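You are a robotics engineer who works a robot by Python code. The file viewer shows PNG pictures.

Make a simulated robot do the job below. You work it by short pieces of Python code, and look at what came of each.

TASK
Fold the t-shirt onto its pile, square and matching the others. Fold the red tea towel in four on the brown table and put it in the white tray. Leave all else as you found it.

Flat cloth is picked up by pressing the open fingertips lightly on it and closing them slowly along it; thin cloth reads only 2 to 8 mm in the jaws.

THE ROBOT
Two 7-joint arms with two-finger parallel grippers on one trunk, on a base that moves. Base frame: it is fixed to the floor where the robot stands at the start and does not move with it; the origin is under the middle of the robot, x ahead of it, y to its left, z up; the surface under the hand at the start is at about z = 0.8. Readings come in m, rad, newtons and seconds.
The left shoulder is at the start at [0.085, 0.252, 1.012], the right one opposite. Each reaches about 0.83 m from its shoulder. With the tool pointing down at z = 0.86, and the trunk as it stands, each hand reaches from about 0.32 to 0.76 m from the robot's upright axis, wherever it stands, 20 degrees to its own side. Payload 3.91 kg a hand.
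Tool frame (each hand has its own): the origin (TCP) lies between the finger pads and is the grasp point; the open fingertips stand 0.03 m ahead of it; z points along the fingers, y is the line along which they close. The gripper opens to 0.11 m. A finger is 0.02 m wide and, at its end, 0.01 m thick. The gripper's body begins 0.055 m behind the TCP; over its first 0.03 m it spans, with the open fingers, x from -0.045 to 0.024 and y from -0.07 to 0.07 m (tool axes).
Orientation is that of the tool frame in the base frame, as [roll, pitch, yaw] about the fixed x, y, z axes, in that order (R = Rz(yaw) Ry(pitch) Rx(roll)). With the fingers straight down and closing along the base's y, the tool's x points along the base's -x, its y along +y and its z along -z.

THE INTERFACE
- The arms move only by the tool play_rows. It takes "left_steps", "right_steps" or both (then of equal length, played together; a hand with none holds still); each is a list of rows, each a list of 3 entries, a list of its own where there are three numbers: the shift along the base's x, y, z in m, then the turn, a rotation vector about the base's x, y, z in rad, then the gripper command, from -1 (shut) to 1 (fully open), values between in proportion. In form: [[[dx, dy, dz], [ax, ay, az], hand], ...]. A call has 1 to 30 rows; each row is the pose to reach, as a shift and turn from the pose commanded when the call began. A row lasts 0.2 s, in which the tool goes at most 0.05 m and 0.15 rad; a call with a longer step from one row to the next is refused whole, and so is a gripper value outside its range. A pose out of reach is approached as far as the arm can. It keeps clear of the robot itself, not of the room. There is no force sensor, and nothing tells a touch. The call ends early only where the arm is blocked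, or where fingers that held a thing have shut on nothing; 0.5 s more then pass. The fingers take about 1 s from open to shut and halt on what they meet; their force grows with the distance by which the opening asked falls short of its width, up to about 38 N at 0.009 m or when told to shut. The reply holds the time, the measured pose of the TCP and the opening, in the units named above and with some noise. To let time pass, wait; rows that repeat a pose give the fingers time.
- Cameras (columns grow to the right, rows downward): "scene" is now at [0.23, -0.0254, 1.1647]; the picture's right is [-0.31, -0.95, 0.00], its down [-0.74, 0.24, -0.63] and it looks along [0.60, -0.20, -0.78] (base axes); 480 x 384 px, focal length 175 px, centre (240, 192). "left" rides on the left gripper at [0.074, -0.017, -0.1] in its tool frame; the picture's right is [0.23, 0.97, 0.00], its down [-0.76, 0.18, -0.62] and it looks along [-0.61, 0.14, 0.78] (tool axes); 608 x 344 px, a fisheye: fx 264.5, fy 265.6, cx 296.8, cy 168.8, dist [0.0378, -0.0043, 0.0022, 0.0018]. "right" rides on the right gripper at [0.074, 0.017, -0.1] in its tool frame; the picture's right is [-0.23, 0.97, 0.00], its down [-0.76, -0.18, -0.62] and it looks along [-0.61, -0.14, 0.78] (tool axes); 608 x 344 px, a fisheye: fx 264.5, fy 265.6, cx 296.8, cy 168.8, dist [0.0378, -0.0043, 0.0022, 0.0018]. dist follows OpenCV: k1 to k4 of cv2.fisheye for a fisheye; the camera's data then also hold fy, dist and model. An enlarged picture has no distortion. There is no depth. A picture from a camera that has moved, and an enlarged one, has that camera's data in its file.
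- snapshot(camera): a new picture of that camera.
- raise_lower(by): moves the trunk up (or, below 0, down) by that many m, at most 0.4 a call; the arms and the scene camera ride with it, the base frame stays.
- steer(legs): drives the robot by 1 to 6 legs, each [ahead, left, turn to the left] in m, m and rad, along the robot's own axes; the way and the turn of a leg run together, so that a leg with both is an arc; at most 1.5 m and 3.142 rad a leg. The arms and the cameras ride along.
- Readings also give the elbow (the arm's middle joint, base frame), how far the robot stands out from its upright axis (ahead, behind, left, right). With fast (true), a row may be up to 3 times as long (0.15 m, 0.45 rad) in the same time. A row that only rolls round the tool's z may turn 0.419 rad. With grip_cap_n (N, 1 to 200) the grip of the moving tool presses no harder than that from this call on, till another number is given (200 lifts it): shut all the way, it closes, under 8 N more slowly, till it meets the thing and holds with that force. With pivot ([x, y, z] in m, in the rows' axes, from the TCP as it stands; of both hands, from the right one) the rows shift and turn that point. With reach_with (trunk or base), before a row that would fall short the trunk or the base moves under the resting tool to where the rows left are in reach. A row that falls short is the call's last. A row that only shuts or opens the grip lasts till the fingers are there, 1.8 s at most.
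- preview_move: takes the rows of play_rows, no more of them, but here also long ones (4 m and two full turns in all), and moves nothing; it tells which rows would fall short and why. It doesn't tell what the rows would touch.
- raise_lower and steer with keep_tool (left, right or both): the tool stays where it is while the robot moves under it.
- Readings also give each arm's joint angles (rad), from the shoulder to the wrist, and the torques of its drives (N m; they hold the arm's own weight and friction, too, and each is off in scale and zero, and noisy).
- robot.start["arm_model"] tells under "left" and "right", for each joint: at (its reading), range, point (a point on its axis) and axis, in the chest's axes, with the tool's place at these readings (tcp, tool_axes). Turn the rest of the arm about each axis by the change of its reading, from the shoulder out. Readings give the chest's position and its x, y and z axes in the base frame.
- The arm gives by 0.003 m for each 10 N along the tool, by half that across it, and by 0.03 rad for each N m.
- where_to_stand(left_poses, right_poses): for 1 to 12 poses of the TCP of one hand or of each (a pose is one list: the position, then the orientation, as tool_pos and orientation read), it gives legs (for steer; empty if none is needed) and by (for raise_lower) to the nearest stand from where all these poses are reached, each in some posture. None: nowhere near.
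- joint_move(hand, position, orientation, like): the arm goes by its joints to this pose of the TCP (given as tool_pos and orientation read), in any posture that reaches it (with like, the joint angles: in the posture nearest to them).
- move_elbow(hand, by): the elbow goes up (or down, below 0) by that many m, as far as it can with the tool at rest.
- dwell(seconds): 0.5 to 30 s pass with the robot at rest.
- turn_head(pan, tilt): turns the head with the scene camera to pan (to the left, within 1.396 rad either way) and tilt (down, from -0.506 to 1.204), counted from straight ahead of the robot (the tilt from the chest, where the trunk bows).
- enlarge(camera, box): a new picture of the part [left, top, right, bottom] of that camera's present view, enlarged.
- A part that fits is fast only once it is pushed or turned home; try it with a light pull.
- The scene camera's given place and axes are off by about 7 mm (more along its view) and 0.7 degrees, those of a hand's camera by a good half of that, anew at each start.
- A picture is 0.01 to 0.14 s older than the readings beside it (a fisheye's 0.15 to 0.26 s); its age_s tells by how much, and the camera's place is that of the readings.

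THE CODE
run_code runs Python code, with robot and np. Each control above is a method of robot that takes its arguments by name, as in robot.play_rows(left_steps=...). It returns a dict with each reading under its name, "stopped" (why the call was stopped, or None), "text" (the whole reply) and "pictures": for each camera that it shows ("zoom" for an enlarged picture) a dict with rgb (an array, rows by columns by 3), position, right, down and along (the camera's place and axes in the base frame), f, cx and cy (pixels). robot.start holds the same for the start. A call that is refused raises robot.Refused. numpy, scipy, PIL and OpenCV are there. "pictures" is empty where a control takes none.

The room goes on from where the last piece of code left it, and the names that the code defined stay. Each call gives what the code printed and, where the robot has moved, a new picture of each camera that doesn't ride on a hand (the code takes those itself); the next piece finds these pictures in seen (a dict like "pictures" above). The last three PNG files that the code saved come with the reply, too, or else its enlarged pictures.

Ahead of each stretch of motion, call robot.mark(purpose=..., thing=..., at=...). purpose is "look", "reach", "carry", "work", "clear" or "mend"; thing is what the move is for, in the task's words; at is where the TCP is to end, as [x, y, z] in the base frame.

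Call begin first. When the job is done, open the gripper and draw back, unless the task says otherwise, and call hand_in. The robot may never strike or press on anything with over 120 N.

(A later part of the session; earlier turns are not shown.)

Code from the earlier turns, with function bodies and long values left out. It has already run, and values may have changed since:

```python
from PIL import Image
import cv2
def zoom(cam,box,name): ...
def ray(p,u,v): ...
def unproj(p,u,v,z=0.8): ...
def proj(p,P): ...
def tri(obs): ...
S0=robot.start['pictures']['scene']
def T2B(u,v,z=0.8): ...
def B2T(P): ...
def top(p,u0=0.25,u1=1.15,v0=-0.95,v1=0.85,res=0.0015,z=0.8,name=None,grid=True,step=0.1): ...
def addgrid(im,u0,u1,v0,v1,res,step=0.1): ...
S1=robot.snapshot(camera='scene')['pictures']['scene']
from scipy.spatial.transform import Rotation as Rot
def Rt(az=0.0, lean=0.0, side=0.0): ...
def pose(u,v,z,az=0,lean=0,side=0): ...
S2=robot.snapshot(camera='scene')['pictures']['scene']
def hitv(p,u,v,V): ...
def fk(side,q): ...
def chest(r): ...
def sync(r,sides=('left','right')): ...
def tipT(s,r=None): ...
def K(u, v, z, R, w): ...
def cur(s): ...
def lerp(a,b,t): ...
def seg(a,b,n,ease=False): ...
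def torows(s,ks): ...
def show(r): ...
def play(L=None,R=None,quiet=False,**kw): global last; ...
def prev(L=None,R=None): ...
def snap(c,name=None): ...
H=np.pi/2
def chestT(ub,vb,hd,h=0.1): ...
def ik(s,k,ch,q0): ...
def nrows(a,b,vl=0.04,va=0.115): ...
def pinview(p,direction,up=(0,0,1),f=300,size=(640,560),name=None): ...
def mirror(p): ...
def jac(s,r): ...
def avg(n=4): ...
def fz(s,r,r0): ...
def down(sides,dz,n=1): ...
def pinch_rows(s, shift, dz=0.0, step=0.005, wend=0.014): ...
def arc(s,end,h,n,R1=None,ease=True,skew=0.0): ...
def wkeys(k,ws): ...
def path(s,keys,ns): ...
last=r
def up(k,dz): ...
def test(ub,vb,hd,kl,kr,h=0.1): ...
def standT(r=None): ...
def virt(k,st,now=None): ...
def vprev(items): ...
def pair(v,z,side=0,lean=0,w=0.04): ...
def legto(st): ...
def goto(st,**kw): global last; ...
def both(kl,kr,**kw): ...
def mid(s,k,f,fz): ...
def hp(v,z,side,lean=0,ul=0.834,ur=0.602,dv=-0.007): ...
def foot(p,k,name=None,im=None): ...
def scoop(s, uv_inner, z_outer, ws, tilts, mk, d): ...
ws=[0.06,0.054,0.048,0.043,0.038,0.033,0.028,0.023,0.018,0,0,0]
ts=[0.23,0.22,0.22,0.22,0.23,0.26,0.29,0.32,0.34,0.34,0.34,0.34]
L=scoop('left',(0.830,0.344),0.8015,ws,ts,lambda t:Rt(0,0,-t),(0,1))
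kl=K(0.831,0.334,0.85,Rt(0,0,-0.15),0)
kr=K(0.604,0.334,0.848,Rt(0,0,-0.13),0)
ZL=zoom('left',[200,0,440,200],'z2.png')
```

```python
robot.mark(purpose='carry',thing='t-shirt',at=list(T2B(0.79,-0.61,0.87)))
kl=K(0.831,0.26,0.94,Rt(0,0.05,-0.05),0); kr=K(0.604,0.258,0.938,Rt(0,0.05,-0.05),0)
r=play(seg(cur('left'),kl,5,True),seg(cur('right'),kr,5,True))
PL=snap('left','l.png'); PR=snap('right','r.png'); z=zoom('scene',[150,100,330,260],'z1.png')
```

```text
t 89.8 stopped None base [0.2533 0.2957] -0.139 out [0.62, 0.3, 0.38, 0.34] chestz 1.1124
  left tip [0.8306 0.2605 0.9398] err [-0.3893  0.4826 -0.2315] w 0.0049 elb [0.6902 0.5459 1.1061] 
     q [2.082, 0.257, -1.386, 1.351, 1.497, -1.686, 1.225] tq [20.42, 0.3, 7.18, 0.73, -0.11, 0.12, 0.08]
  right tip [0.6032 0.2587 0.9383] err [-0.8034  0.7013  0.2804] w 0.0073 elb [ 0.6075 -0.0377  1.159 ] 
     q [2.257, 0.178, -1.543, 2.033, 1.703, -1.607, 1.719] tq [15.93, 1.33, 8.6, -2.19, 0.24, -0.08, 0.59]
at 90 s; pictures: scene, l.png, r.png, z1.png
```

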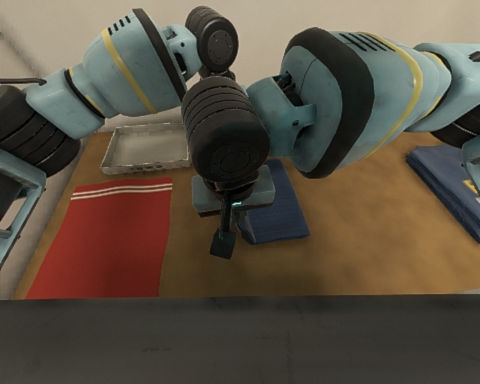

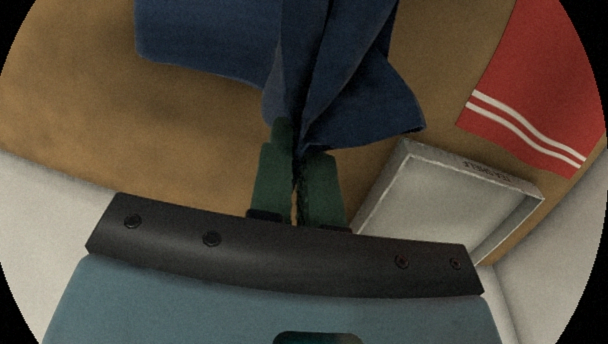

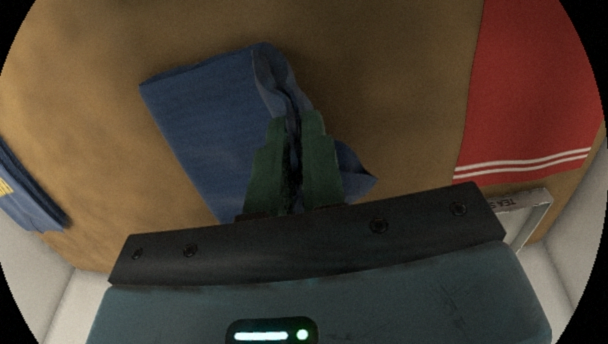

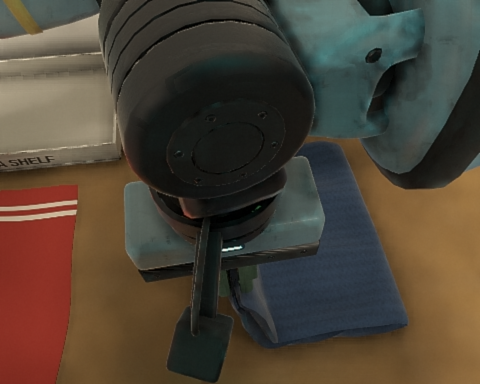

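```python
HW=0.1135
def PP(u,v,z,psi,tau=0,lam=0,w=0,hw=None):
    hw=hw or HW; R=Rt(psi,lam,-tau); c,s=np.cos(psi),np.sin(psi)
    return K(u+hw*c,v+hw*s,z,R,w),K(u-hw*c,v-hw*s,z,R,w)
qL=last['left_joint angles']; qR=last['right_joint angles']
VC=-0.503
for vb,hd,uA,uB in [(-0.20,-0.35,-0.04,0.28),(-0.24,-0.25,-0.02,0.29),(-0.27,-0.2,-0.02,0.29)]:
    A=(uA,vb,hd); B=(uB,vb,hd); print('==',A,B)
    its=[(A,PP(0.50,VC,1.16,H,0.5)),(A,PP(0.62,VC,1.05,H,0.5)),(B,PP(0.70,VC,0.96,H,0.0)),(B,PP(0.785,VC,0.85,H,-0.25))]
    for st,k in its: test(*st,*k)
    vprev([(st,*k) for st,k in its])
```

```text
== (-0.04, -0.2, -0.35) (0.28, -0.2, -0.35)
   left [ 2.41  0.03 -1.23  1.24  1.26 -1.99  2.98] 0.006 0.035 elbow [ 0.4  -0.11  1.22]
   right [ 2.46  0.61 -1.4   1.33  1.59 -1.55 -1.17] 0.0 0.0 elbow [ 0.13 -0.71  1.22]
   left [ 2.22  0.06 -1.33  1.04  1.07 -1.71  2.81] 0.0 0.0 elbow [ 0.42 -0.11  1.16]
   right [ 2.3   0.31 -1.53  0.82  1.56 -1.29 -1.4 ] 0.0 0.0 elbow [ 0.21 -0.64  1.18]
   left [ 1.88  0.02 -1.09  1.42  1.34 -1.99  2.98] 0.038 0.257 elbow [ 0.74 -0.12  1.05]
   right [ 2.19  0.79 -1.5   1.68  1.66 -1.71 -1.02] 0.0 0.0 elbow [ 0.43 -0.75  1.14]
   left [ 1.92  0.1  -1.42  1.12  1.61 -1.67  2.94] 0.0 0.0 elbow [ 0.74 -0.1   1.05]
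   right [ 2.04  0.35 -1.64  0.91  1.64 -1.73 -1.36] 0.0 0.0 elbow [ 0.53 -0.65  1.09]
left hand would fall short: row 3, 4 (row 3: joint 6, 7 at its end (1 is at the shoulder); short by 0.125 m and 0.279 rad; another posture of the arm reaches the last pose; with reach_with the robot looks for a place from which the rows are in reach)
== (-0.02, -0.24, -0.25) (0.29, -0.24, -0.25)
   left [ 2.42  0.02 -1.21  1.33  1.3  -1.99  2.98] 0.008 0.053 elbow [ 0.41 -0.11  1.23]
   right [ 2.48  0.77 -1.37  1.59  1.59 -1.62 -0.97] 0.0 0.0 elbow [ 0.16 -0.76  1.21]
   left [ 2.2   0.05 -1.3   1.16  1.07 -1.74  2.83] 0.0 0.0 elbow [ 0.43 -0.11  1.15]
   right [ 2.33  0.55 -1.57  1.23  1.51 -1.31 -1.12] 0.0 0.0 elbow [ 0.23 -0.72  1.18]
   left [ 1.87  0.02 -1.1   1.51  1.37 -1.99  2.98] 0.037 0.255 elbow [ 0.73 -0.11  1.05]
   right [ 2.19  0.92 -1.48  1.88  1.68 -1.72 -0.85] 0.0 0.0 elbow [ 0.45 -0.8   1.13]
   left [ 1.92  0.08 -1.43  1.18  1.61 -1.68  2.93] 0.0 0.0 elbow [ 0.74 -0.1   1.05]
   right [ 2.03  0.55 -1.62  1.23  1.66 -1.71 -1.13] 0.0 0.0 elbow [ 0.55 -0.72  1.09]
left hand would fall short: row 1, 3, 4 (row 1: joint 6, 7 at its end (1 is at the shoulder); short by 0.005 m and 0.035 rad; another posture of the arm reaches the last pose; with reach_with the robot looks for a place from which the rows are in reach)
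== (-0.02, -0.27, -0.2) (0.29, -0.27, -0.2)
   left [ 2.41  0.04 -1.2   1.4   1.31 -1.99  2.98] 0.007 0.043 elbow [ 0.4  -0.11  1.22]
   right [ 2.49  0.8  -1.37  1.67  1.59 -1.64 -0.88] 0.0 0.0 elbow [ 0.18 -0.79  1.21]
   left [ 2.19  0.06 -1.29  1.2   1.07 -1.74  2.8 ] 0.0 0.0 elbow [ 0.42 -0.11  1.15]
   right [ 2.35  0.6  -1.59  1.33  1.49 -1.32 -1.02] 0.0 0.0 elbow [ 0.24 -0.75  1.18]
   left [ 1.87  0.05 -1.11  1.58  1.4  -1.99  2.98] 0.035 0.245 elbow [ 0.73 -0.11  1.05]
   right [ 2.18  0.94 -1.47  1.96  1.7  -1.72 -0.74] 0.0 0.0 elbow [ 0.47 -0.82  1.13]
   left [ 1.92  0.1  -1.44  1.23  1.62 -1.68  2.9 ] 0.0 0.0 elbow [ 0.73 -0.1   1.05]
   right [ 2.03  0.6  -1.61  1.34  1.67 -1.71 -1.03] 0.0 0.0 elbow [ 0.56 -0.75  1.09]
left hand would fall short: row 3, 4 (row 3: joint 6, 7 at its end (1 is at the shoulder); short by 0.117 m and 0.279 rad; another posture of the arm reaches the last pose; with reach_with the robot looks for a place from which the rows are in reach)
at 90 s; pictures: scene
```

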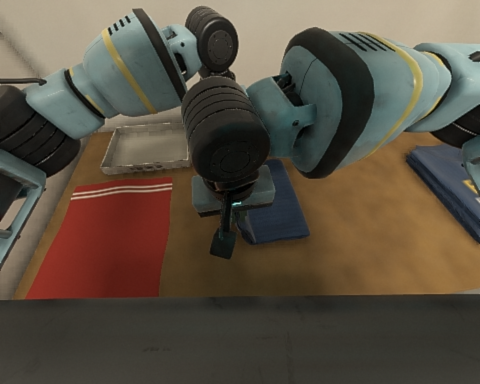

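```python
Image.fromarray(cv2.resize(S2['rgb'][200:310,320:480],None,fx=5,fy=5,interpolation=cv2.INTER_CUBIC)).save('z1.png')
Image.fromarray(cv2.resize(S1['rgb'][0:240,300:480],None,fx=3,fy=3,interpolation=cv2.INTER_CUBIC)).save('z2.png')
Image.fromarray(cv2.resize(S0['rgb'][220:330,320:480],None,fx=5,fy=5,interpolation=cv2.INTER_CUBIC)).save('z3.png')
print(B2T(unproj(S2,[352,372,374,381],[265,272,279,293],0)))
print('table right edge',B2T(unproj(S2,[385,440,478],[92,160,208],0.8)))
```

```text
[[ 0.4145 -0.7583  0.    ]
 [ 0.3702 -0.875   0.    ]
 [ 0.3286 -0.8706  0.    ]
 [ 0.2499 -0.881   0.    ]]
table right edge [[ 1.0692 -0.7205  0.8   ]
 [ 0.6201 -0.7087  0.8   ]
 [ 0.4307 -0.7013  0.8   ]]
at 90 s; pictures: z1.png, z2.png, z3.png
```

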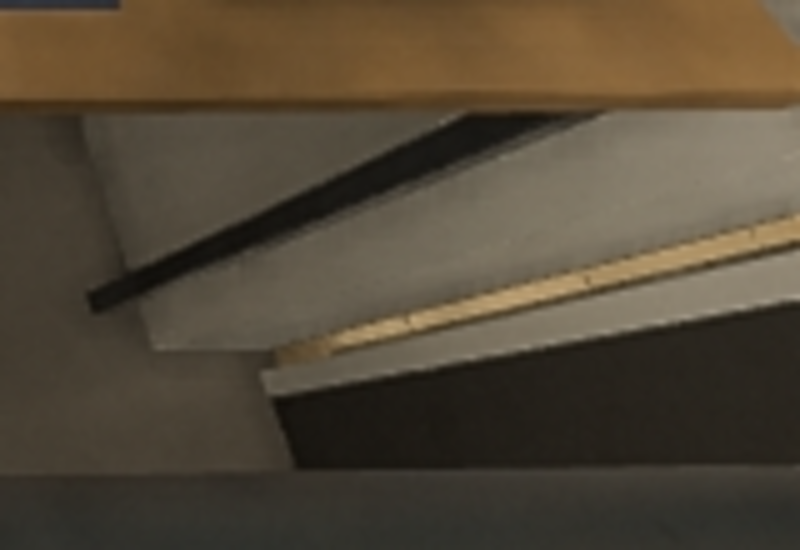

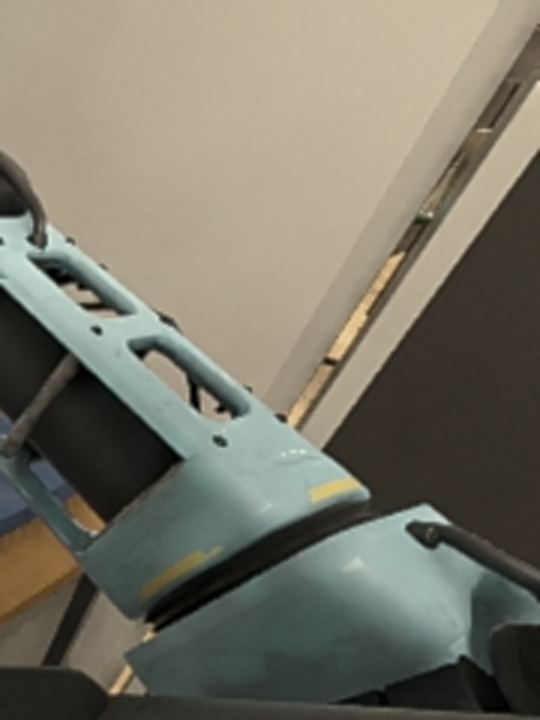

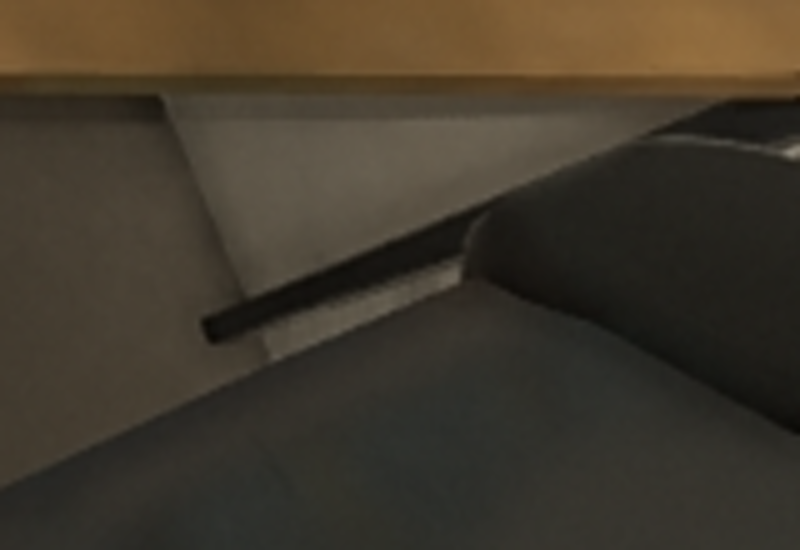

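```python
def PP(u,v,z,psi,tau=0,lam=0,w=0,lag=0,hw=None):
    hw=hw or HW; c,s=np.cos(psi),np.sin(psi)
    Rr=Rt(psi,lam,-tau); ax=Rr[:,2]; Rl=Rot.from_rotvec(ax*lag).as_matrix()@Rr
    return K(u+hw*c,v+hw*s,z,Rl,w),K(u-hw*c,v-hw*s,z,Rr,w)
LAG=0.35
lay=[PP(0.49,VC,1.175,H,0.42,-0.15,lag=LAG),PP(0.595,VC,1.075,H,0.25,-0.15,lag=LAG),PP(0.695,VC,0.965,H,0.08,-0.15,lag=LAG),PP(0.785,VC,0.85,H,-0.1,-0.15,lag=LAG)]
for vb,hd,us in [(-0.14,-0.42,(0.02,0.15,0.28)),(-0.12,-0.40,(0.03,0.16,0.28))]:
    A,M,B=[(u,vb,hd) for u in us]; print('==',A,M,B)
    its=[(A,lay[0]),(A,lay[1]),(M,lay[1]),(M,lay[2]),(B,lay[2]),(B,lay[3])]
    for st,k in its: test(*st,*k)
    tr=[PP(0.72,0.19,1.04,0.15,0.1,0.15),PP(0.735,0.14,1.12,0.65,0.22,0.15,lag=0.1),PP(0.755,0.09,1.16,1.25,0.33,0.0,lag=0.22)]
    vprev([(standT(),k) [0:1]+k for k in tr]+[(st,*k) for st,k in its])
    print([B2T(virt(k,A)['tip']) for k in lay[0]])
```

```text
== (0.02, -0.14, -0.42) (0.15, -0.14, -0.42) (0.28, -0.14, -0.42)
   left [ 2.47  0.02 -1.23  1.33  1.42 -1.92  2.88] 0.0 0.0 elbow [ 0.46 -0.08  1.24]
   right [ 2.54  0.65 -1.45  1.38  1.58 -1.68 -1.22] 0.0 0.0 elbow [ 0.14 -0.66  1.23]
   left [ 2.28  0.08 -1.29  1.1   1.38 -1.74  2.62] 0.0 0.0 elbow [ 0.48 -0.07  1.18]
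   right [ 2.39  0.27 -1.6   0.76  1.57 -1.58 -1.48] 0.0 0.0 elbow [ 0.24 -0.58  1.2 ]
   left [ 2.14  0.01 -1.08  1.5   1.29 -1.99  2.98] 0.002 0.014 elbow [ 0.61 -0.09  1.14]
   right [ 2.42  0.72 -1.52  1.54  1.58 -1.68 -1.16] 0.0 0.0 elbow [ 0.26 -0.68  1.2 ]
   left [ 2.08  0.13 -1.31  1.23  1.41 -1.66  2.71] 0.0 0.0 elbow [ 0.63 -0.06  1.11]
   right [ 2.25  0.33 -1.67  0.92  1.56 -1.58 -1.41] 0.0 0.0 elbow [ 0.37 -0.6   1.16]
   left [ 1.8  -0.   -1.    1.61  1.14 -1.99  2.98] 0.005 0.036 elbow [ 0.73 -0.09  1.03]
   right [ 2.29  0.76 -1.64  1.64  1.56 -1.63 -1.11] 0.0 0.0 elbow [ 0.39 -0.69  1.16]
   left [ 1.87  0.15 -1.35  1.26  1.42 -1.54  2.73] 0.0 0.0 elbow [ 0.75 -0.05  1.04]
   right [ 2.1   0.35 -1.75  0.96  1.55 -1.56 -1.39] 0.0 0.0 elbow [ 0.5  -0.61  1.1 ]
right hand would fall short: row 2 (row 2: the arm would meet the robot's body; short by 0.008 m and 0.035 rad; another posture of the arm reaches the last pose; with reach_with the robot looks for a place from which the rows are in reach)
[array([0.7741, 0.1863, 1.175 ]), array([ 0.837 , -0.0318,  1.175 ])]
== (0.03, -0.12, -0.4) (0.16, -0.12, -0.4) (0.28, -0.12, -0.4)
   left [ 2.49 -0.07 -1.23  1.24  1.41 -1.9   2.86] 0.0 0.0 elbow [ 0.45 -0.08  1.24]
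   right [ 2.54  0.73 -1.45  1.41  1.57 -1.69 -1.25] 0.0 0.0 elbow [ 0.14 -0.66  1.23]
   left [ 2.29 -0.01 -1.3   1.    1.38 -1.72  2.6 ] 0.0 0.0 elbow [ 0.48 -0.07  1.18]
   right [ 2.4   0.36 -1.6   0.84  1.57 -1.59 -1.48] 0.0 0.0 elbow [ 0.24 -0.58  1.2 ]
   left [ 2.15 -0.08 -1.08  1.42  1.26 -1.98  2.98] 0.0 0.0 elbow [ 0.6  -0.09  1.14]
   right [ 2.42  0.8  -1.52  1.57  1.57 -1.69 -1.19] 0.0 0.0 elbow [ 0.26 -0.67  1.19]
   left [ 2.09  0.04 -1.32  1.14  1.4  -1.64  2.7 ] 0.0 0.0 elbow [ 0.62 -0.06  1.11]
   right [ 2.26  0.42 -1.67  0.98  1.56 -1.58 -1.41] 0.0 0.0 elbow [ 0.37 -0.6   1.16]
   left [ 2.62 -0.02 -1.98  1.52  2.05 -1.11  2.98] 0.0 0.0 elbow [ 0.7  -0.06  1.27]
   right [ 2.3   0.82 -1.65  1.63  1.55 -1.63 -1.16] 0.0 0.0 elbow [ 0.39 -0.68  1.16]
   left [ 1.88  0.05 -1.36  1.13  1.42 -1.53  2.68] 0.0 0.0 elbow [ 0.74 -0.06  1.05]
   right [ 2.1   0.4  -1.75  0.94  1.55 -1.55 -1.43] 0.0 0.0 elbow [ 0.5 -0.6  1.1]
right hand would fall short: row 2 (row 2: the arm would meet the robot's body; short by 0.008 m and 0.035 rad; another posture of the arm reaches the last pose; with reach_with the robot looks for a place from which the rows are in reach)
[array([0.7673, 0.154 , 1.175 ]), array([ 0.8259, -0.0653,  1.175 ])]
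at 90 s; pictures: scene
```

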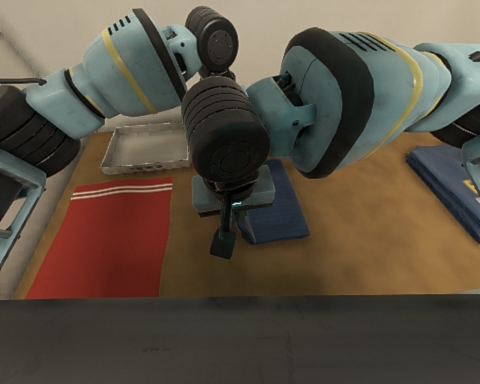

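```python
LAG=0.42
lay=[PP(0.49,VC,1.175,H,0.42,-0.15,lag=LAG),PP(0.595,VC,1.075,H,0.25,-0.15,lag=LAG),PP(0.695,VC,0.965,H,0.08,-0.15,lag=LAG),PP(0.785,VC,0.85,H,-0.1,-0.15,lag=LAG)]
A,M,B=[(u,-0.125,-0.40) for u in (0.02,0.14,0.255)]
tr=[PP(0.728,0.19,1.03,0.15,0.1,0.15),PP(0.76,0.135,1.11,0.65,0.24,0.15,lag=0.12),PP(0.785,0.09,1.155,1.25,0.35,0.0,lag=0.27),tuple(virt(k,A) for k in lay[0])]
from scipy.interpolate import PchipInterpolator
def smooth(s,keys,n,ease=True,wts=None):
    ks=[cur(s)]+list(keys); t=np.r_[0,np.cumsum(wts if wts is not None else np.ones(len(keys)))]; t=t/t[-1]
    P=PchipInterpolator(t,np.array([k['tip'] for k in ks])); R0=ks[0]['R']
    V=PchipInterpolator(t,np.array([Rot.from_matrix(k['R']@R0.T).as_rotvec() for k in ks])); W=PchipInterpolator(t,[k['w'] for k in ks])
    ts=np.arange(1,n+1)/n
    if ease: ts=0.5*ts+0.5*(3*ts**2-2*ts**3)
    return [dict(tip=P(x),R=Rot.from_rotvec(V(x)).as_matrix()@R0,w=float(W(x))) for x in ts]
L=smooth('left',[k[0] for k in tr],26,wts=[0.8,1,1,1]); R_=smooth('right',[k[1] for k in tr],26,wts=[0.8,1,1,1])
print([round(float(np.linalg.norm(a['tip']-b['tip'])),3) for a,b in zip(L,R_)])
its=[(A,lay[1]),(M,lay[1]),(M,lay[2]),(B,lay[2]),(B,lay[3])]
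prev(L,R_)
prev(L[1::2]+[virt(k[0],st) for st,k in its],R_[1::2]+[virt(k[1],st) for st,k in its])
```

```text
[0.228, 0.229, 0.23, 0.231, 0.23, 0.229, 0.226, 0.224, 0.223, 0.223, 0.224, 0.226, 0.228, 0.227, 0.226, 0.226, 0.226, 0.227, 0.228, 0.228, 0.228, 0.227, 0.227, 0.227, 0.227, 0.227]
every row is in reach
every row is in reach
at 90 s; pictures: scene
```

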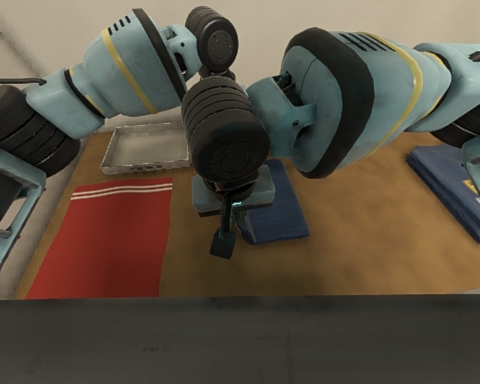

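```python
def keepsep(L,R,sep):
    for a,b in zip(L,R):
        c=(a['tip']+b['tip'])/2; d=a['tip']-b['tip']; d/=np.linalg.norm(d); a['tip']=c+d*sep/2; b['tip']=c-d*sep/2
keepsep(L,R_,0.225); HW=0.1125
r=play(L,R_)
PL=snap('left','l.png'); PR=snap('right','r.png')
```

```text
t 96.0 stopped None base [0.2533 0.2957] -0.139 out [0.64, 0.3, 0.31, 0.51] chestz 1.1121
  left tip [0.7763 0.1607 1.1754] err [0.4056 0.1763 0.3639] w 0.0049 elb [0.6426 0.4519 1.2541] 
     q [2.539, -0.044, -1.302, 1.218, 1.475, -1.838, 2.763] tq [16.88, 4.89, 6.32, -2.19, -0.41, 0.2, 0.06]
  right tip [ 0.8341 -0.0559  1.1749] err [ 0.0828  1.0018 -0.1007] w 0.007 elb [ 0.5066 -0.184   1.2259] 
     q [2.538, 0.686, -1.433, 1.367, 1.56, -1.7, -1.251] tq [18.98, -0.82, 7.45, -2.13, -0.39, 0.43, 0.55]
at 97 s; pictures: scene, l.png, r.png
```

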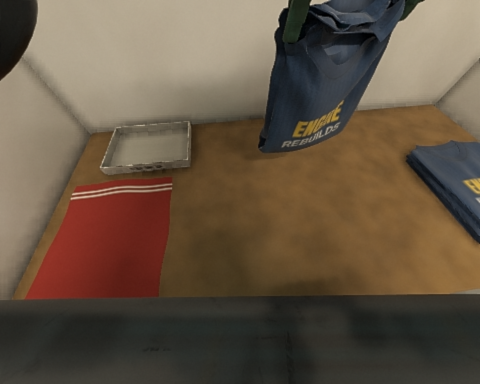

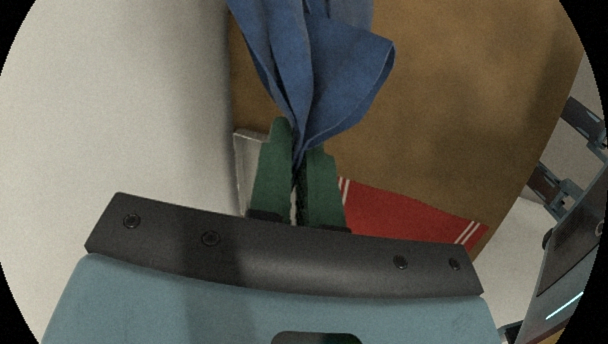

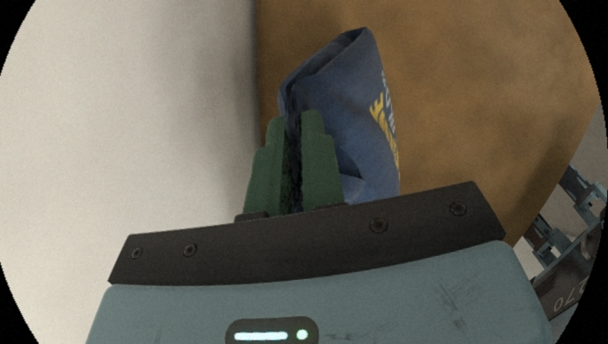

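```python
ZS=zoom('scene',[230,0,440,168],'z1.png'); ZR=zoom('right',[250,10,430,200],'z2.png'); ZL=zoom('left',[200,0,420,180],'z3.png')
```

```text
at 97 s; pictures: z1.png, z2.png, z3.png
```

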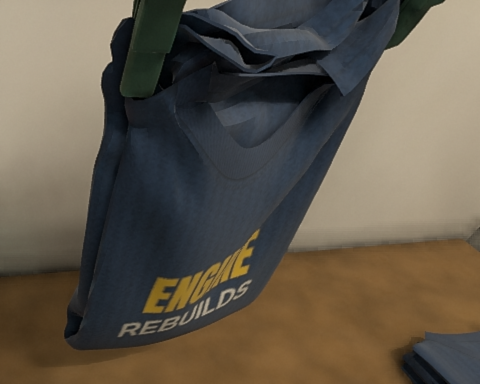

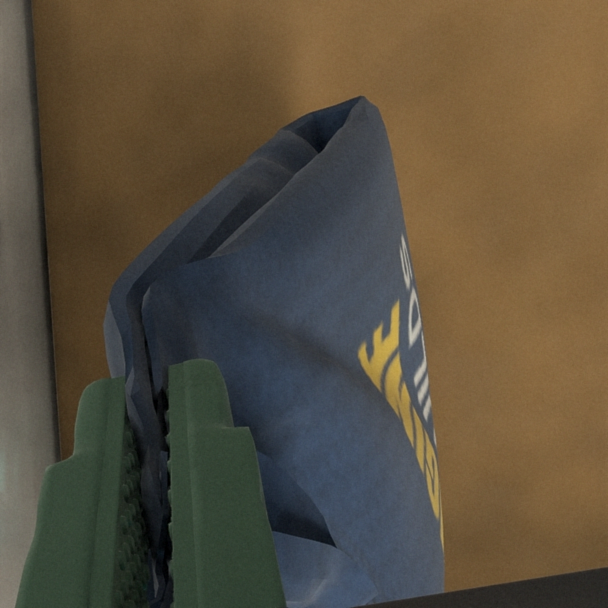

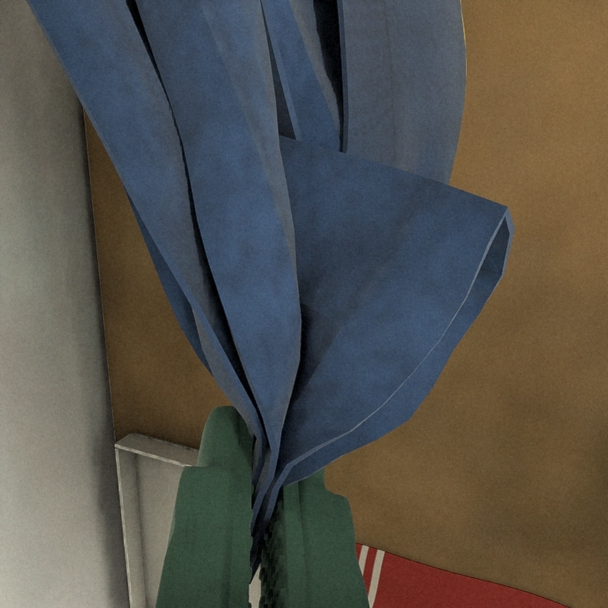

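```python
for a,b in [((250,305),(368,100)),((247,281),(406,236)),((258,229),(397,299))]:
    X,e=tri([(ZS,*a),(ZR,*b)]); print(B2T(X),e)
print(legto(A))
```

```text
[ 0.8486 -0.0914  0.8997] [np.float64(0.005), np.float64(0.005)]
[ 0.815  -0.0446  0.962 ] [np.float64(0.0004), np.float64(0.0004)]
[ 0.812  -0.0314  1.0216] [np.float64(0.0067), np.float64(0.0067)]
[-0.1132282510579235, -0.4689758120472413, -0.261]
at 97 s; pictures: none, as the robot has not moved
```

```python
r=goto(A)
r=robot.turn_head(pan=-0.3,tilt=0.62); last=r
S=snap('scene'); PR=snap('right','r.png'); PL=snap('left','l.png')
```

```text
t 101.3 stopped None base [ 0.013 -0.135] -0.406 out [0.64, 0.3, 0.31, 0.51] chestz 1.112
  left tip [ 0.4858 -0.3992  1.1746] err [0. 0. 0.] w 0.0049 elb [ 0.4323 -0.0834  1.2539] 
     q [2.538, -0.044, -1.302, 1.22, 1.477, -1.838, 2.766] tq [16.81, 4.24, 6.31, -1.41, -0.49, 0.24, 0.01]
  right tip [ 0.4845 -0.6236  1.1752] err [0. 0. 0.] w 0.007 elb [ 0.1338 -0.6615  1.2261] 
     q [2.538, 0.688, -1.433, 1.368, 1.56, -1.7, -1.253] tq [19.2, -1.54, 7.85, -2.38, -0.33, 0.28, 0.59]
at 103 s; pictures: scene, r.png, l.png
```

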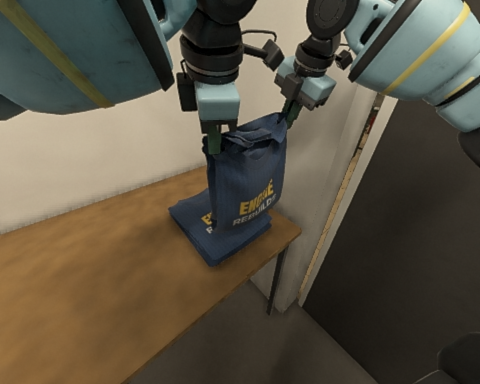

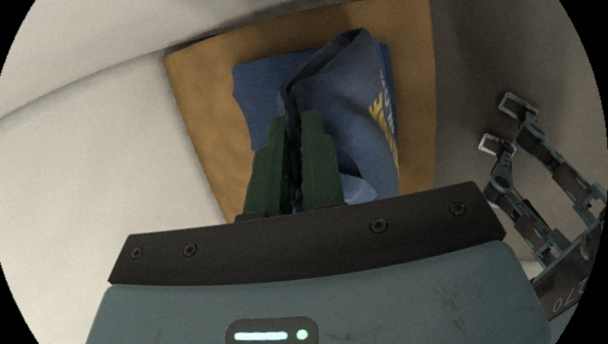

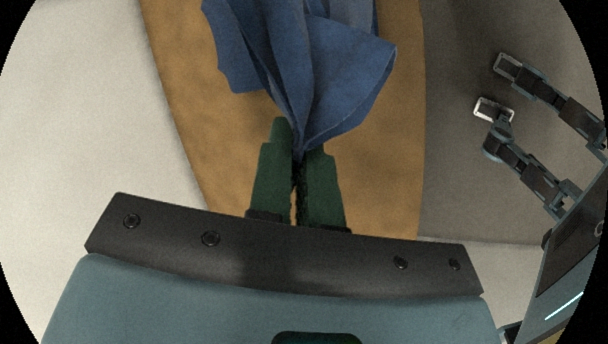

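```python
ZS=zoom('scene',[160,150,310,270],'z1.png'); ZR=zoom('right',[220,0,440,180],'z2.png')
print('pile by R',B2T(unproj(PR,[232,388,252],[68,44,150],0.826)))
print('pile by L',B2T(unproj(PL,[232,219,203],[93,68,9],0.826)))
```

```text
pile by R [[ 0.8209 -0.6325  0.826 ]
 [ 0.4782 -0.6268  0.826 ]
 [ 0.8403 -0.4197  0.826 ]]
pile by L [[ 0.8382 -0.3454  0.826 ]
 [ 0.857  -0.4099  0.826 ]
 [ 0.8589 -0.554   0.826 ]]
at 103 s; pictures: z1.png, z2.png
```

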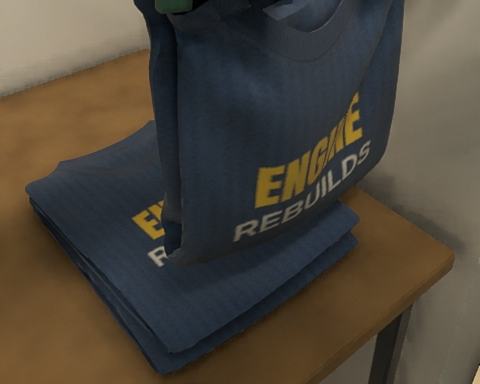

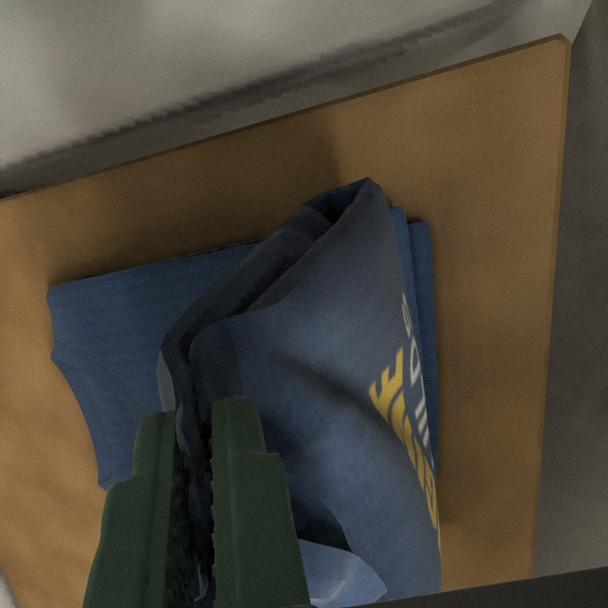

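```python
print('top NR',B2T(tri([(ZS,360,217),(ZR,402,208)])[0]),'bot NR',B2T(tri([(ZS,358,242),(ZR,427,222)])[0]),'table corner',B2T(tri([(ZS,454,258),(ZR,565,38)])[0]))
print('pile by scene',B2T(unproj(ZS,[170,360,26,152],[352,217,187,121],0.826)))
print('pile bottom by scene',B2T(unproj(ZS,[160,358],[372,242],0.808)))
print('pile by R',B2T(unproj(ZR,[402,49],[208,288],0.826)),B2T(unproj(ZR,427,222,0.81)))
print('hang BR',[B2T(tri([(ZS,*a),(ZR,370,180)])[0]) for a in[(345,198),(352,190)]])
for zz in(0.89,0.90): print('hang BL',B2T(unproj(ZS,168,262,zz)),'BR',B2T(unproj(ZR,370,180,zz)),B2T(unproj(ZS,345,198,zz)))
print('S letter',B2T(tri([(ZS,368,150),(ZR,404,297)])[0]))
```

```text
top NR [ 0.4899 -0.6395  0.8304] bot NR [ 0.4776 -0.6255  0.8083] table corner [ 0.3992 -0.7079  0.7876]
pile by scene [[ 0.4835 -0.3776  0.826 ]
 [ 0.4883 -0.6444  0.826 ]
 [ 0.7935 -0.3669  0.826 ]
 [ 0.8182 -0.5649  0.826 ]]
pile bottom by scene [[ 0.4831 -0.3645  0.808 ]
 [ 0.4735 -0.6269  0.808 ]]
pile by R [[ 0.4947 -0.6373  0.826 ]
 [ 0.8179 -0.634   0.826 ]] [ 0.4814 -0.6238  0.81  ]
hang BR [array([ 0.518 , -0.6567,  0.8259]), array([ 0.5126, -0.6582,  0.8426])]
hang BL [ 0.5236 -0.4084  0.89  ] BR [ 0.5003 -0.6609  0.89  ] [ 0.4776 -0.5981  0.89  ]
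hang BL [ 0.5155 -0.4042  0.9   ] BR [ 0.4981 -0.6613  0.9   ] [ 0.4707 -0.5891  0.9   ]
S letter [ 0.4694 -0.6077  0.9555]
at 103 s; pictures: none, as the robot has not moved
```

```python
VC=-0.497
def LP(u,z,tau,dl=(0,0.011),v=None,lam=-0.12,lag=None):
    a,b=PP(u,VC if v is None else v,z,H,tau,lam,lag=LAG if lag is None else lag); a['tip']=a['tip']+T2B(dl[0],0,dl[1]); return a,b
ks=[LP(0.470,1.138,0.42),LP(0.484,1.106,0.38),LP(0.53,1.086,0.32,(0.002,0.010)),LP(0.585,1.066,0.25,(0.004,0.009))]
L=smooth('left',[k[0] for k in ks],18,wts=[1.2,1,1,1]); R_=smooth('right',[k[1] for k in ks],18,wts=[1.2,1,1,1])
prev(L,R_)
```

```text
every row is in reach
at 103 s; pictures: scene
```

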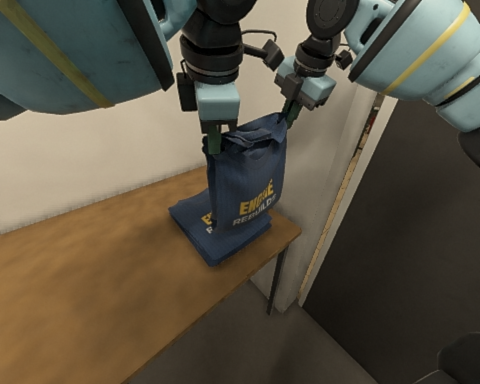

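```python
r=play(L,R_)
ZS=zoom('scene',[160,150,310,270],'z1.png'); PR=snap('right','r.png'); ZR=zoom('right',[260,0,480,180],'z2.png')
```

```text
t 107.8 stopped None base [ 0.0129 -0.1352] -0.406 out [0.75, 0.3, 0.31, 0.4] chestz 1.1124
  left tip [ 0.5891 -0.3844  1.0758] err [0.0892 0.1163 0.7735] w 0.0049 elb [ 0.4648 -0.0704  1.1982] 
     q [2.365, 0.033, -1.419, 1.023, 1.496, -1.688, 2.524] tq [20.77, 2.09, 6.17, -0.99, -0.15, 0.16, -0.02]
  right tip [ 0.5848 -0.6095  1.0654] err [-0.1662 -0.0059 -0.6261] w 0.007 elb [ 0.2339 -0.5913  1.19  ] 
     q [2.354, 0.346, -1.511, 0.857, 1.517, -1.609, -1.45] tq [23.01, 0.52, 6.67, -1.45, -0.06, 0.18, 0.58]
at 108 s; pictures: scene, z1.png, r.png, z2.png
```

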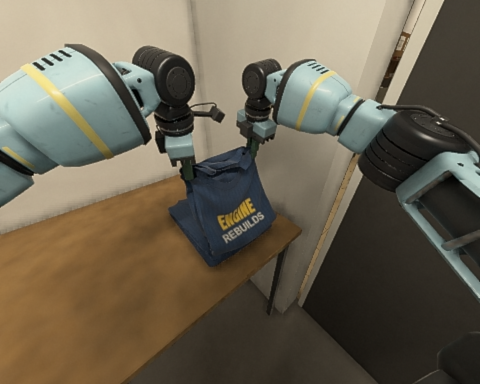

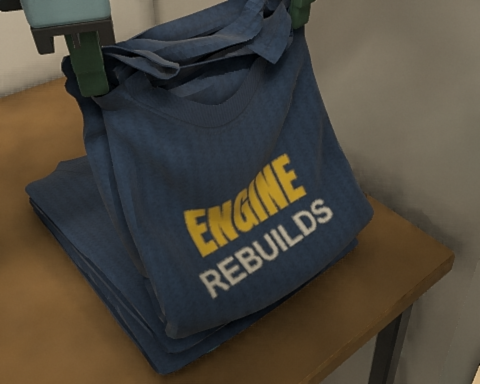

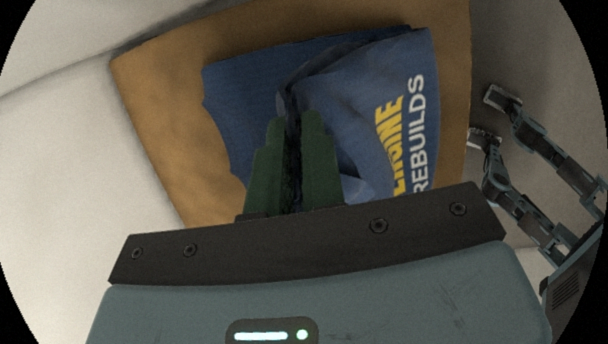

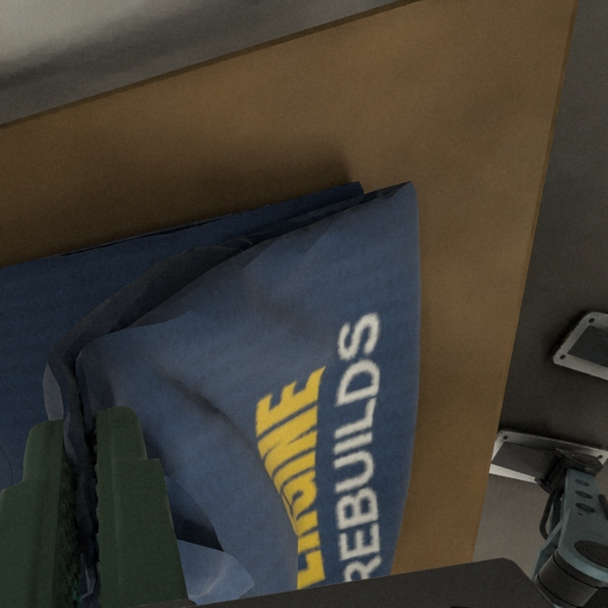

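```python
print('BR',tri([(ZS,373,216),(ZR,412,183)]),B2T(tri([(ZS,373,216),(ZR,412,183)])[0]))
for zz in (0.835,0.845): print(zz,'R cam',B2T(unproj(ZR,[412,419,390],[183,380,570],zz)),'scene',B2T(unproj(ZS,[172,373,280],[337,216,292],zz)))
print('pile NR',B2T(unproj(ZR,358,182,0.826)),'pile NL',B2T(unproj(ZS,172,352,0.826)))
```

```text
BR (array([ 0.2455, -0.7517,  0.8472]), [np.float64(0.0033), np.float64(0.0033)]) [ 0.4695 -0.6364  0.8472]
0.835 R cam [[ 0.47   -0.6332  0.835 ]
 [ 0.4592 -0.5286  0.835 ]
 [ 0.4673 -0.3853  0.835 ]] scene [[ 0.49   -0.3849  0.835 ]
 [ 0.4743 -0.6496  0.835 ]
 [ 0.4636 -0.4951  0.835 ]]
0.845 R cam [[ 0.4718 -0.6341  0.845 ]
 [ 0.4613 -0.5325  0.845 ]
 [ 0.4691 -0.3931  0.845 ]] scene [[ 0.4837 -0.3818  0.845 ]
 [ 0.4683 -0.6406  0.845 ]
 [ 0.4578 -0.4896  0.845 ]]
pile NR [ 0.4939 -0.6386  0.826 ] pile NL [ 0.4825 -0.3791  0.826 ]
at 108 s; pictures: none, as the robot has not moved
```

```python
r=goto(M,keep_tool='both')
ks=[LP(0.632,1.058,0.2,(0.0,0.007)),LP(0.668,1.02,0.14,(0.0,0.006)),LP(0.703,0.975,0.08,(0.001,0.005))]
L=smooth('left',[k[0] for k in ks],12); R_=smooth('right',[k[1] for k in ks],12)
prev(L,R_)
r=play(L,R_)
S=snap('scene'); PR=snap('right','r.png'); ZR=zoom('right',[260,0,480,180],'z2.png')
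```

```text
t 111.6 stopped None base [ 0.1414 -0.1191] -0.397 out [0.63, 0.3, 0.31, 0.54] chestz 1.1118
  left tip [ 0.5883 -0.3837  1.0762] err [0. 0. 0.] w 0.0049 elb [ 0.5838 -0.0647  1.2081] 
     q [2.396, 0.003, -1.384, 1.379, 1.571, -1.751, 2.911] tq [17.11, 2.36, 6.93, -1.98, -0.35, 0.12, -0.02]
  right tip [ 0.5846 -0.6091  1.0657] err [0. 0. 0.] w 0.007 elb [ 0.2521 -0.6718  1.18  ] 
     q [2.384, 0.782, -1.478, 1.548, 1.573, -1.689, -1.196] tq [19.3, -0.68, 8.34, -1.71, -0.19, 0.1, 0.59]
every row is in reach
t 115.1 stopped None base [ 0.1414 -0.1191] -0.397 out [0.76, 0.3, 0.31, 0.39] chestz 1.1133
  left tip [ 0.704  -0.3859  0.9794] err [ 0.0098 -1.3847 -0.5875] w 0.0049 elb [ 0.5989 -0.0681  1.143 ] 
     q [2.194, 0.009, -1.433, 0.981, 1.525, -1.613, 2.515] tq [20.66, 0.62, 5.83, -0.38, -0.14, 0.13, 0.05]
  right tip [ 0.7027 -0.6103  0.9754] err [-0.2913 -0.842   0.4184] w 0.007 elb [ 0.3797 -0.5705  1.1481] 
     q [2.22, 0.3, -1.538, 0.749, 1.48, -1.639, -1.525] tq [24.34, 1.1, 6.17, -0.84, -0.03, -0.02, 0.52]
at 115 s; pictures: scene, r.png, z2.png
```

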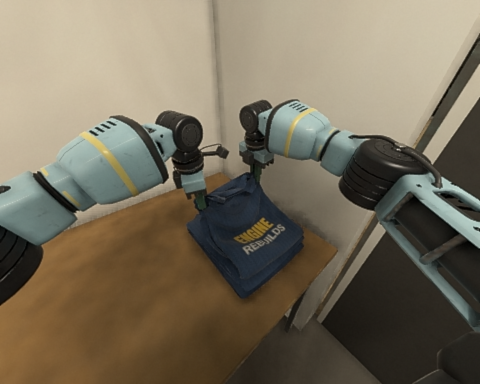

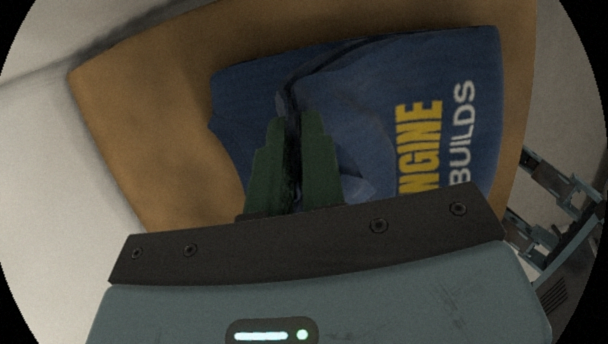

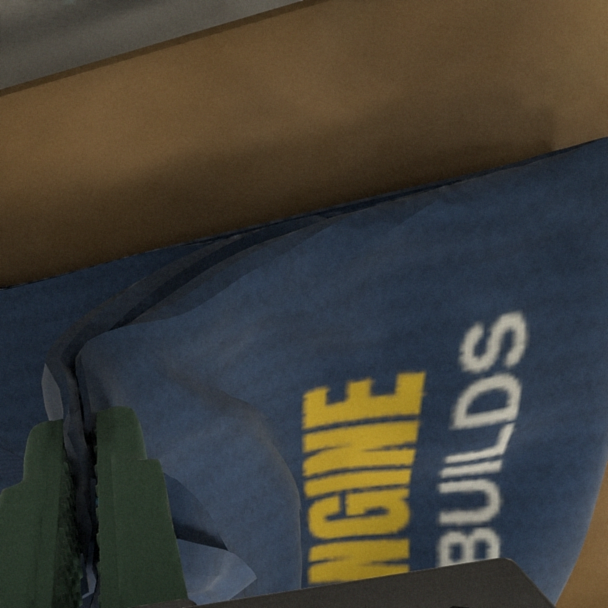

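```python
ZS=zoom('scene',[170,165,340,301],'z1.png'); ZR=zoom('right',[400,0,560,200],'z2.png')
for zz in (0.836,): print(zz,'R cam',B2T(unproj(PR,[497,503,489],[27,110,194],zz)))
top(ZS,u0=0.4,u1=0.9,v0=-0.72,v1=-0.28,res=0.0007,name='t1.png',step=0.05,z=0.834);
```

```text
0.836 R cam [[ 0.4913 -0.6381  0.836 ]
 [ 0.478  -0.5399  0.836 ]
 [ 0.4773 -0.4114  0.836 ]]
at 115 s; pictures: z1.png, z2.png, t1.png
```

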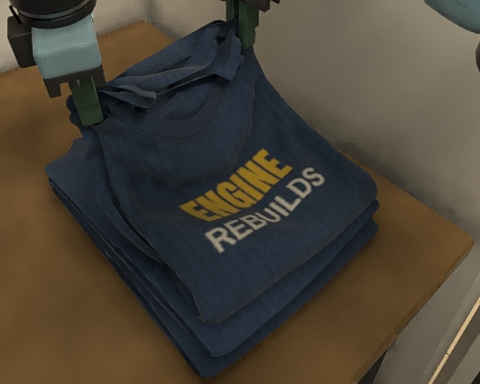

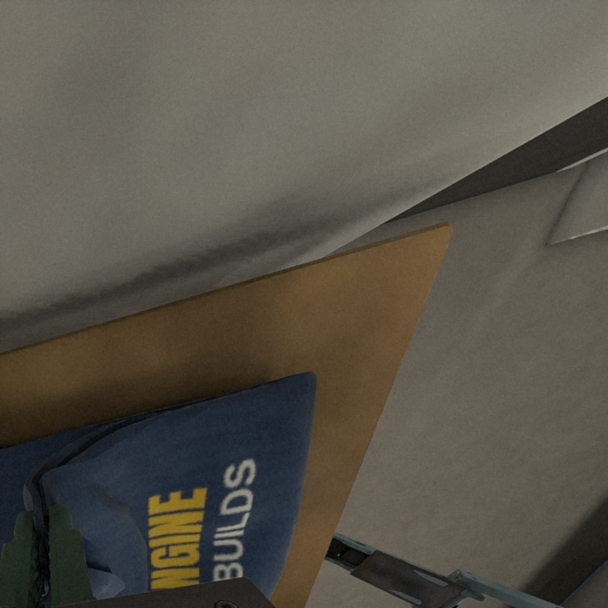

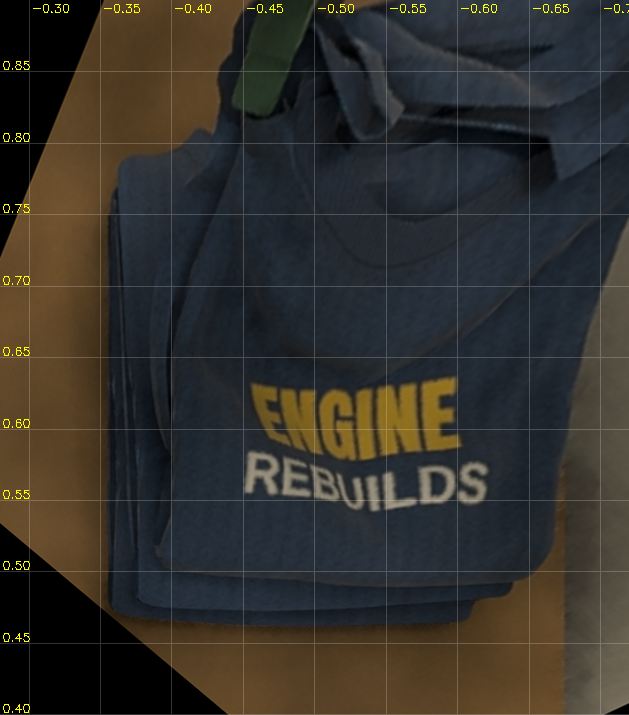

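```python
ZR=zoom('right',[260,0,480,200],'z2.png')
PL=snap('left','l.png')
for a,b in [((321,172),(466,81)),((293,169),(442,101)),((281,149),(395,105))]:
    X,e=tri([(ZS,*a),(PR,*b)]); print(B2T(X),e)
```

```text
[ 0.5458 -0.5918  0.8678] [np.float64(0.0035), np.float64(0.0035)]
[ 0.5713 -0.5729  0.8654] [np.float64(0.0037), np.float64(0.0037)]
[ 0.6121 -0.5814  0.8661] [np.float64(0.0146), np.float64(0.0146)]
at 115 s; pictures: z2.png, l.png
```

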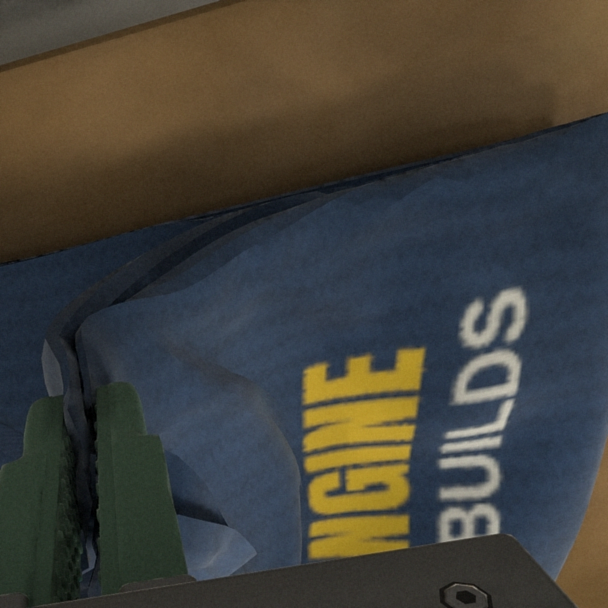

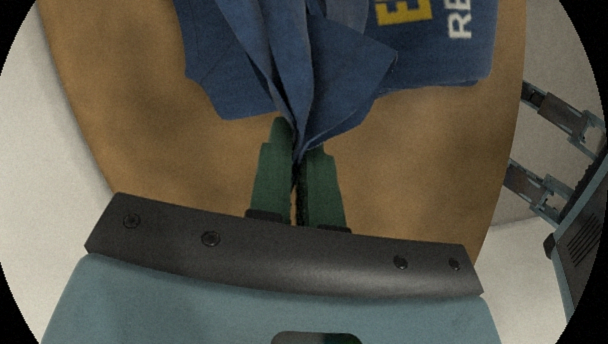

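```python
qL=last['left_joint angles']; qR=last['right_joint angles']
ks=[LP(0.732,0.93,-0.02,(0.003,0.004)),LP(0.758,0.888,-0.15,(0.005,0.003)),LP(0.774,0.862,-0.3,(0.007,0.002),lam=-0.16),LP(0.779,0.853,-0.4,(0.008,0.002),lam=-0.18)]
for B in [(0.28,-0.125,-0.36),(0.285,-0.135,-0.30)]:
    print(B); test(*B,cur('left'),cur('right')); test(*B,*ks[-1])
    vprev([(B,cur('left'),cur('right'))]+[(B,*k) for k in ks])
```

```text
(0.28, -0.125, -0.36)
   left [ 2.19  0.   -1.42  1.45  1.55 -1.63  2.96] 0.0 0.0 elbow [ 0.73 -0.06  1.15]
   right [ 2.23  0.85 -1.52  1.64  1.54 -1.7  -1.14] 0.0 0.0 elbow [ 0.4  -0.69  1.14]
   left [ 1.9  -0.06 -1.34  0.77  1.71 -1.59  2.36] 0.0 0.0 elbow [ 0.72 -0.07  1.05]
   right [ 2.02  0.16 -1.68  0.48  1.44 -1.85 -1.67] 0.0 0.0 elbow [ 0.56 -0.53  1.08]
every row is in reach
(0.285, -0.135, -0.3)
   left [ 2.19 -0.05 -1.42  1.44  1.56 -1.63  2.94] 0.0 0.0 elbow [ 0.73 -0.06  1.15]
   right [ 2.24  0.96 -1.52  1.75  1.55 -1.72 -1.08] 0.0 0.0 elbow [ 0.41 -0.7   1.14]
   left [ 1.91 -0.13 -1.35  0.71  1.71 -1.6   2.32] 0.0 0.0 elbow [ 0.71 -0.08  1.06]
   right [ 2.04  0.37 -1.68  0.8   1.49 -1.87 -1.49] 0.0 0.0 elbow [ 0.56 -0.58  1.09]
every row is in reach
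at 115 s; pictures: scene
```

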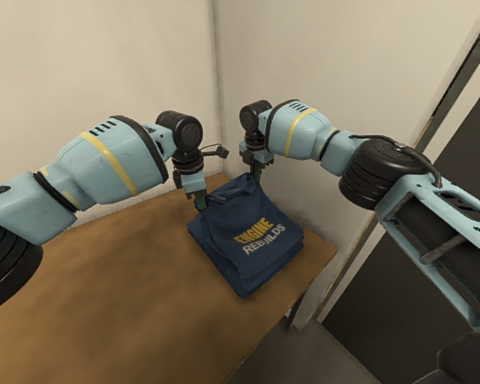

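```python
B1=(0.235,-0.12,-0.385)
ks=[LP(0.732,0.93,0.0,(0.003,0.004)),LP(0.758,0.888,-0.08,(0.005,0.003)),LP(0.772,0.862,-0.16,(0.007,0.002),lam=-0.16)]
test(*B1,cur('left'),cur('right')); vprev([(B1,cur('left'),cur('right'))]+[(B1,*k) for k in ks])
r=goto(B1,keep_tool='both')
L=smooth('left',[k[0] for k in ks],12,wts=[1.2,1,0.8]); R_=smooth('right',[k[1] for k in ks],12,wts=[1.2,1,0.8])
r=play(L,R_)
S=snap('scene'); PR=snap('right','r.png'); PL=snap('left','l.png'); ZS=zoom('scene',[185,175,365,319],'z1.png')
```

```text
left [ 2.19  0.03 -1.43  1.33  1.54 -1.63  2.83] 0.0 0.0 elbow [ 0.7  -0.05  1.14]
   right [ 2.22  0.68 -1.52  1.4   1.51 -1.68 -1.24] 0.0 0.0 elbow [ 0.39 -0.66  1.14]
every row is in reach
t 117.9 stopped None base [ 0.2381 -0.1224] -0.386 out [0.67, 0.3, 0.31, 0.51] chestz 1.111
  left tip [ 0.7024 -0.3853  0.9792] err [0. 0. 0.] w 0.0049 elb [ 0.6959 -0.0559  1.1421] 
     q [2.199, 0.037, -1.424, 1.34, 1.548, -1.635, 2.841] tq [19.21, 1.67, 6.97, -0.41, -0.12, 0.07, 0.08]
  right tip [ 0.7014 -0.6099  0.9753] err [0. 0. 0.] w 0.007 elb [ 0.3883 -0.6571  1.1449] 
     q [2.244, 0.682, -1.539, 1.401, 1.531, -1.681, -1.246] tq [20.6, -0.5, 8.27, -1.77, 0.01, -0.03, 0.5]
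t 120.8 stopped None base [ 0.2383 -0.1224] -0.386 out [0.75, 0.3, 0.31, 0.35] chestz 1.111
  left tip [ 0.7792 -0.384   0.864 ] err [ 0.1682  0.4666 -0.0385] w 0.0049 elb [ 0.691 -0.066  1.067] 
     q [1.97, 0.002, -1.398, 0.888, 1.569, -1.524, 2.421] tq [20.7, 0.17, 5.42, 1.44, 0.18, 0.1, 0.0]
  right tip [ 0.7721 -0.6091  0.8629] err [0.0515 0.4131 0.8502] w 0.007 elb [ 0.5    -0.5392  1.0922] 
     q [2.065, 0.194, -1.625, 0.562, 1.445, -1.674, -1.604] tq [22.71, 1.73, 4.03, -1.28, -0.19, -0.02, 0.6]
at 121 s; pictures: scene, r.png, l.png, z1.png
```

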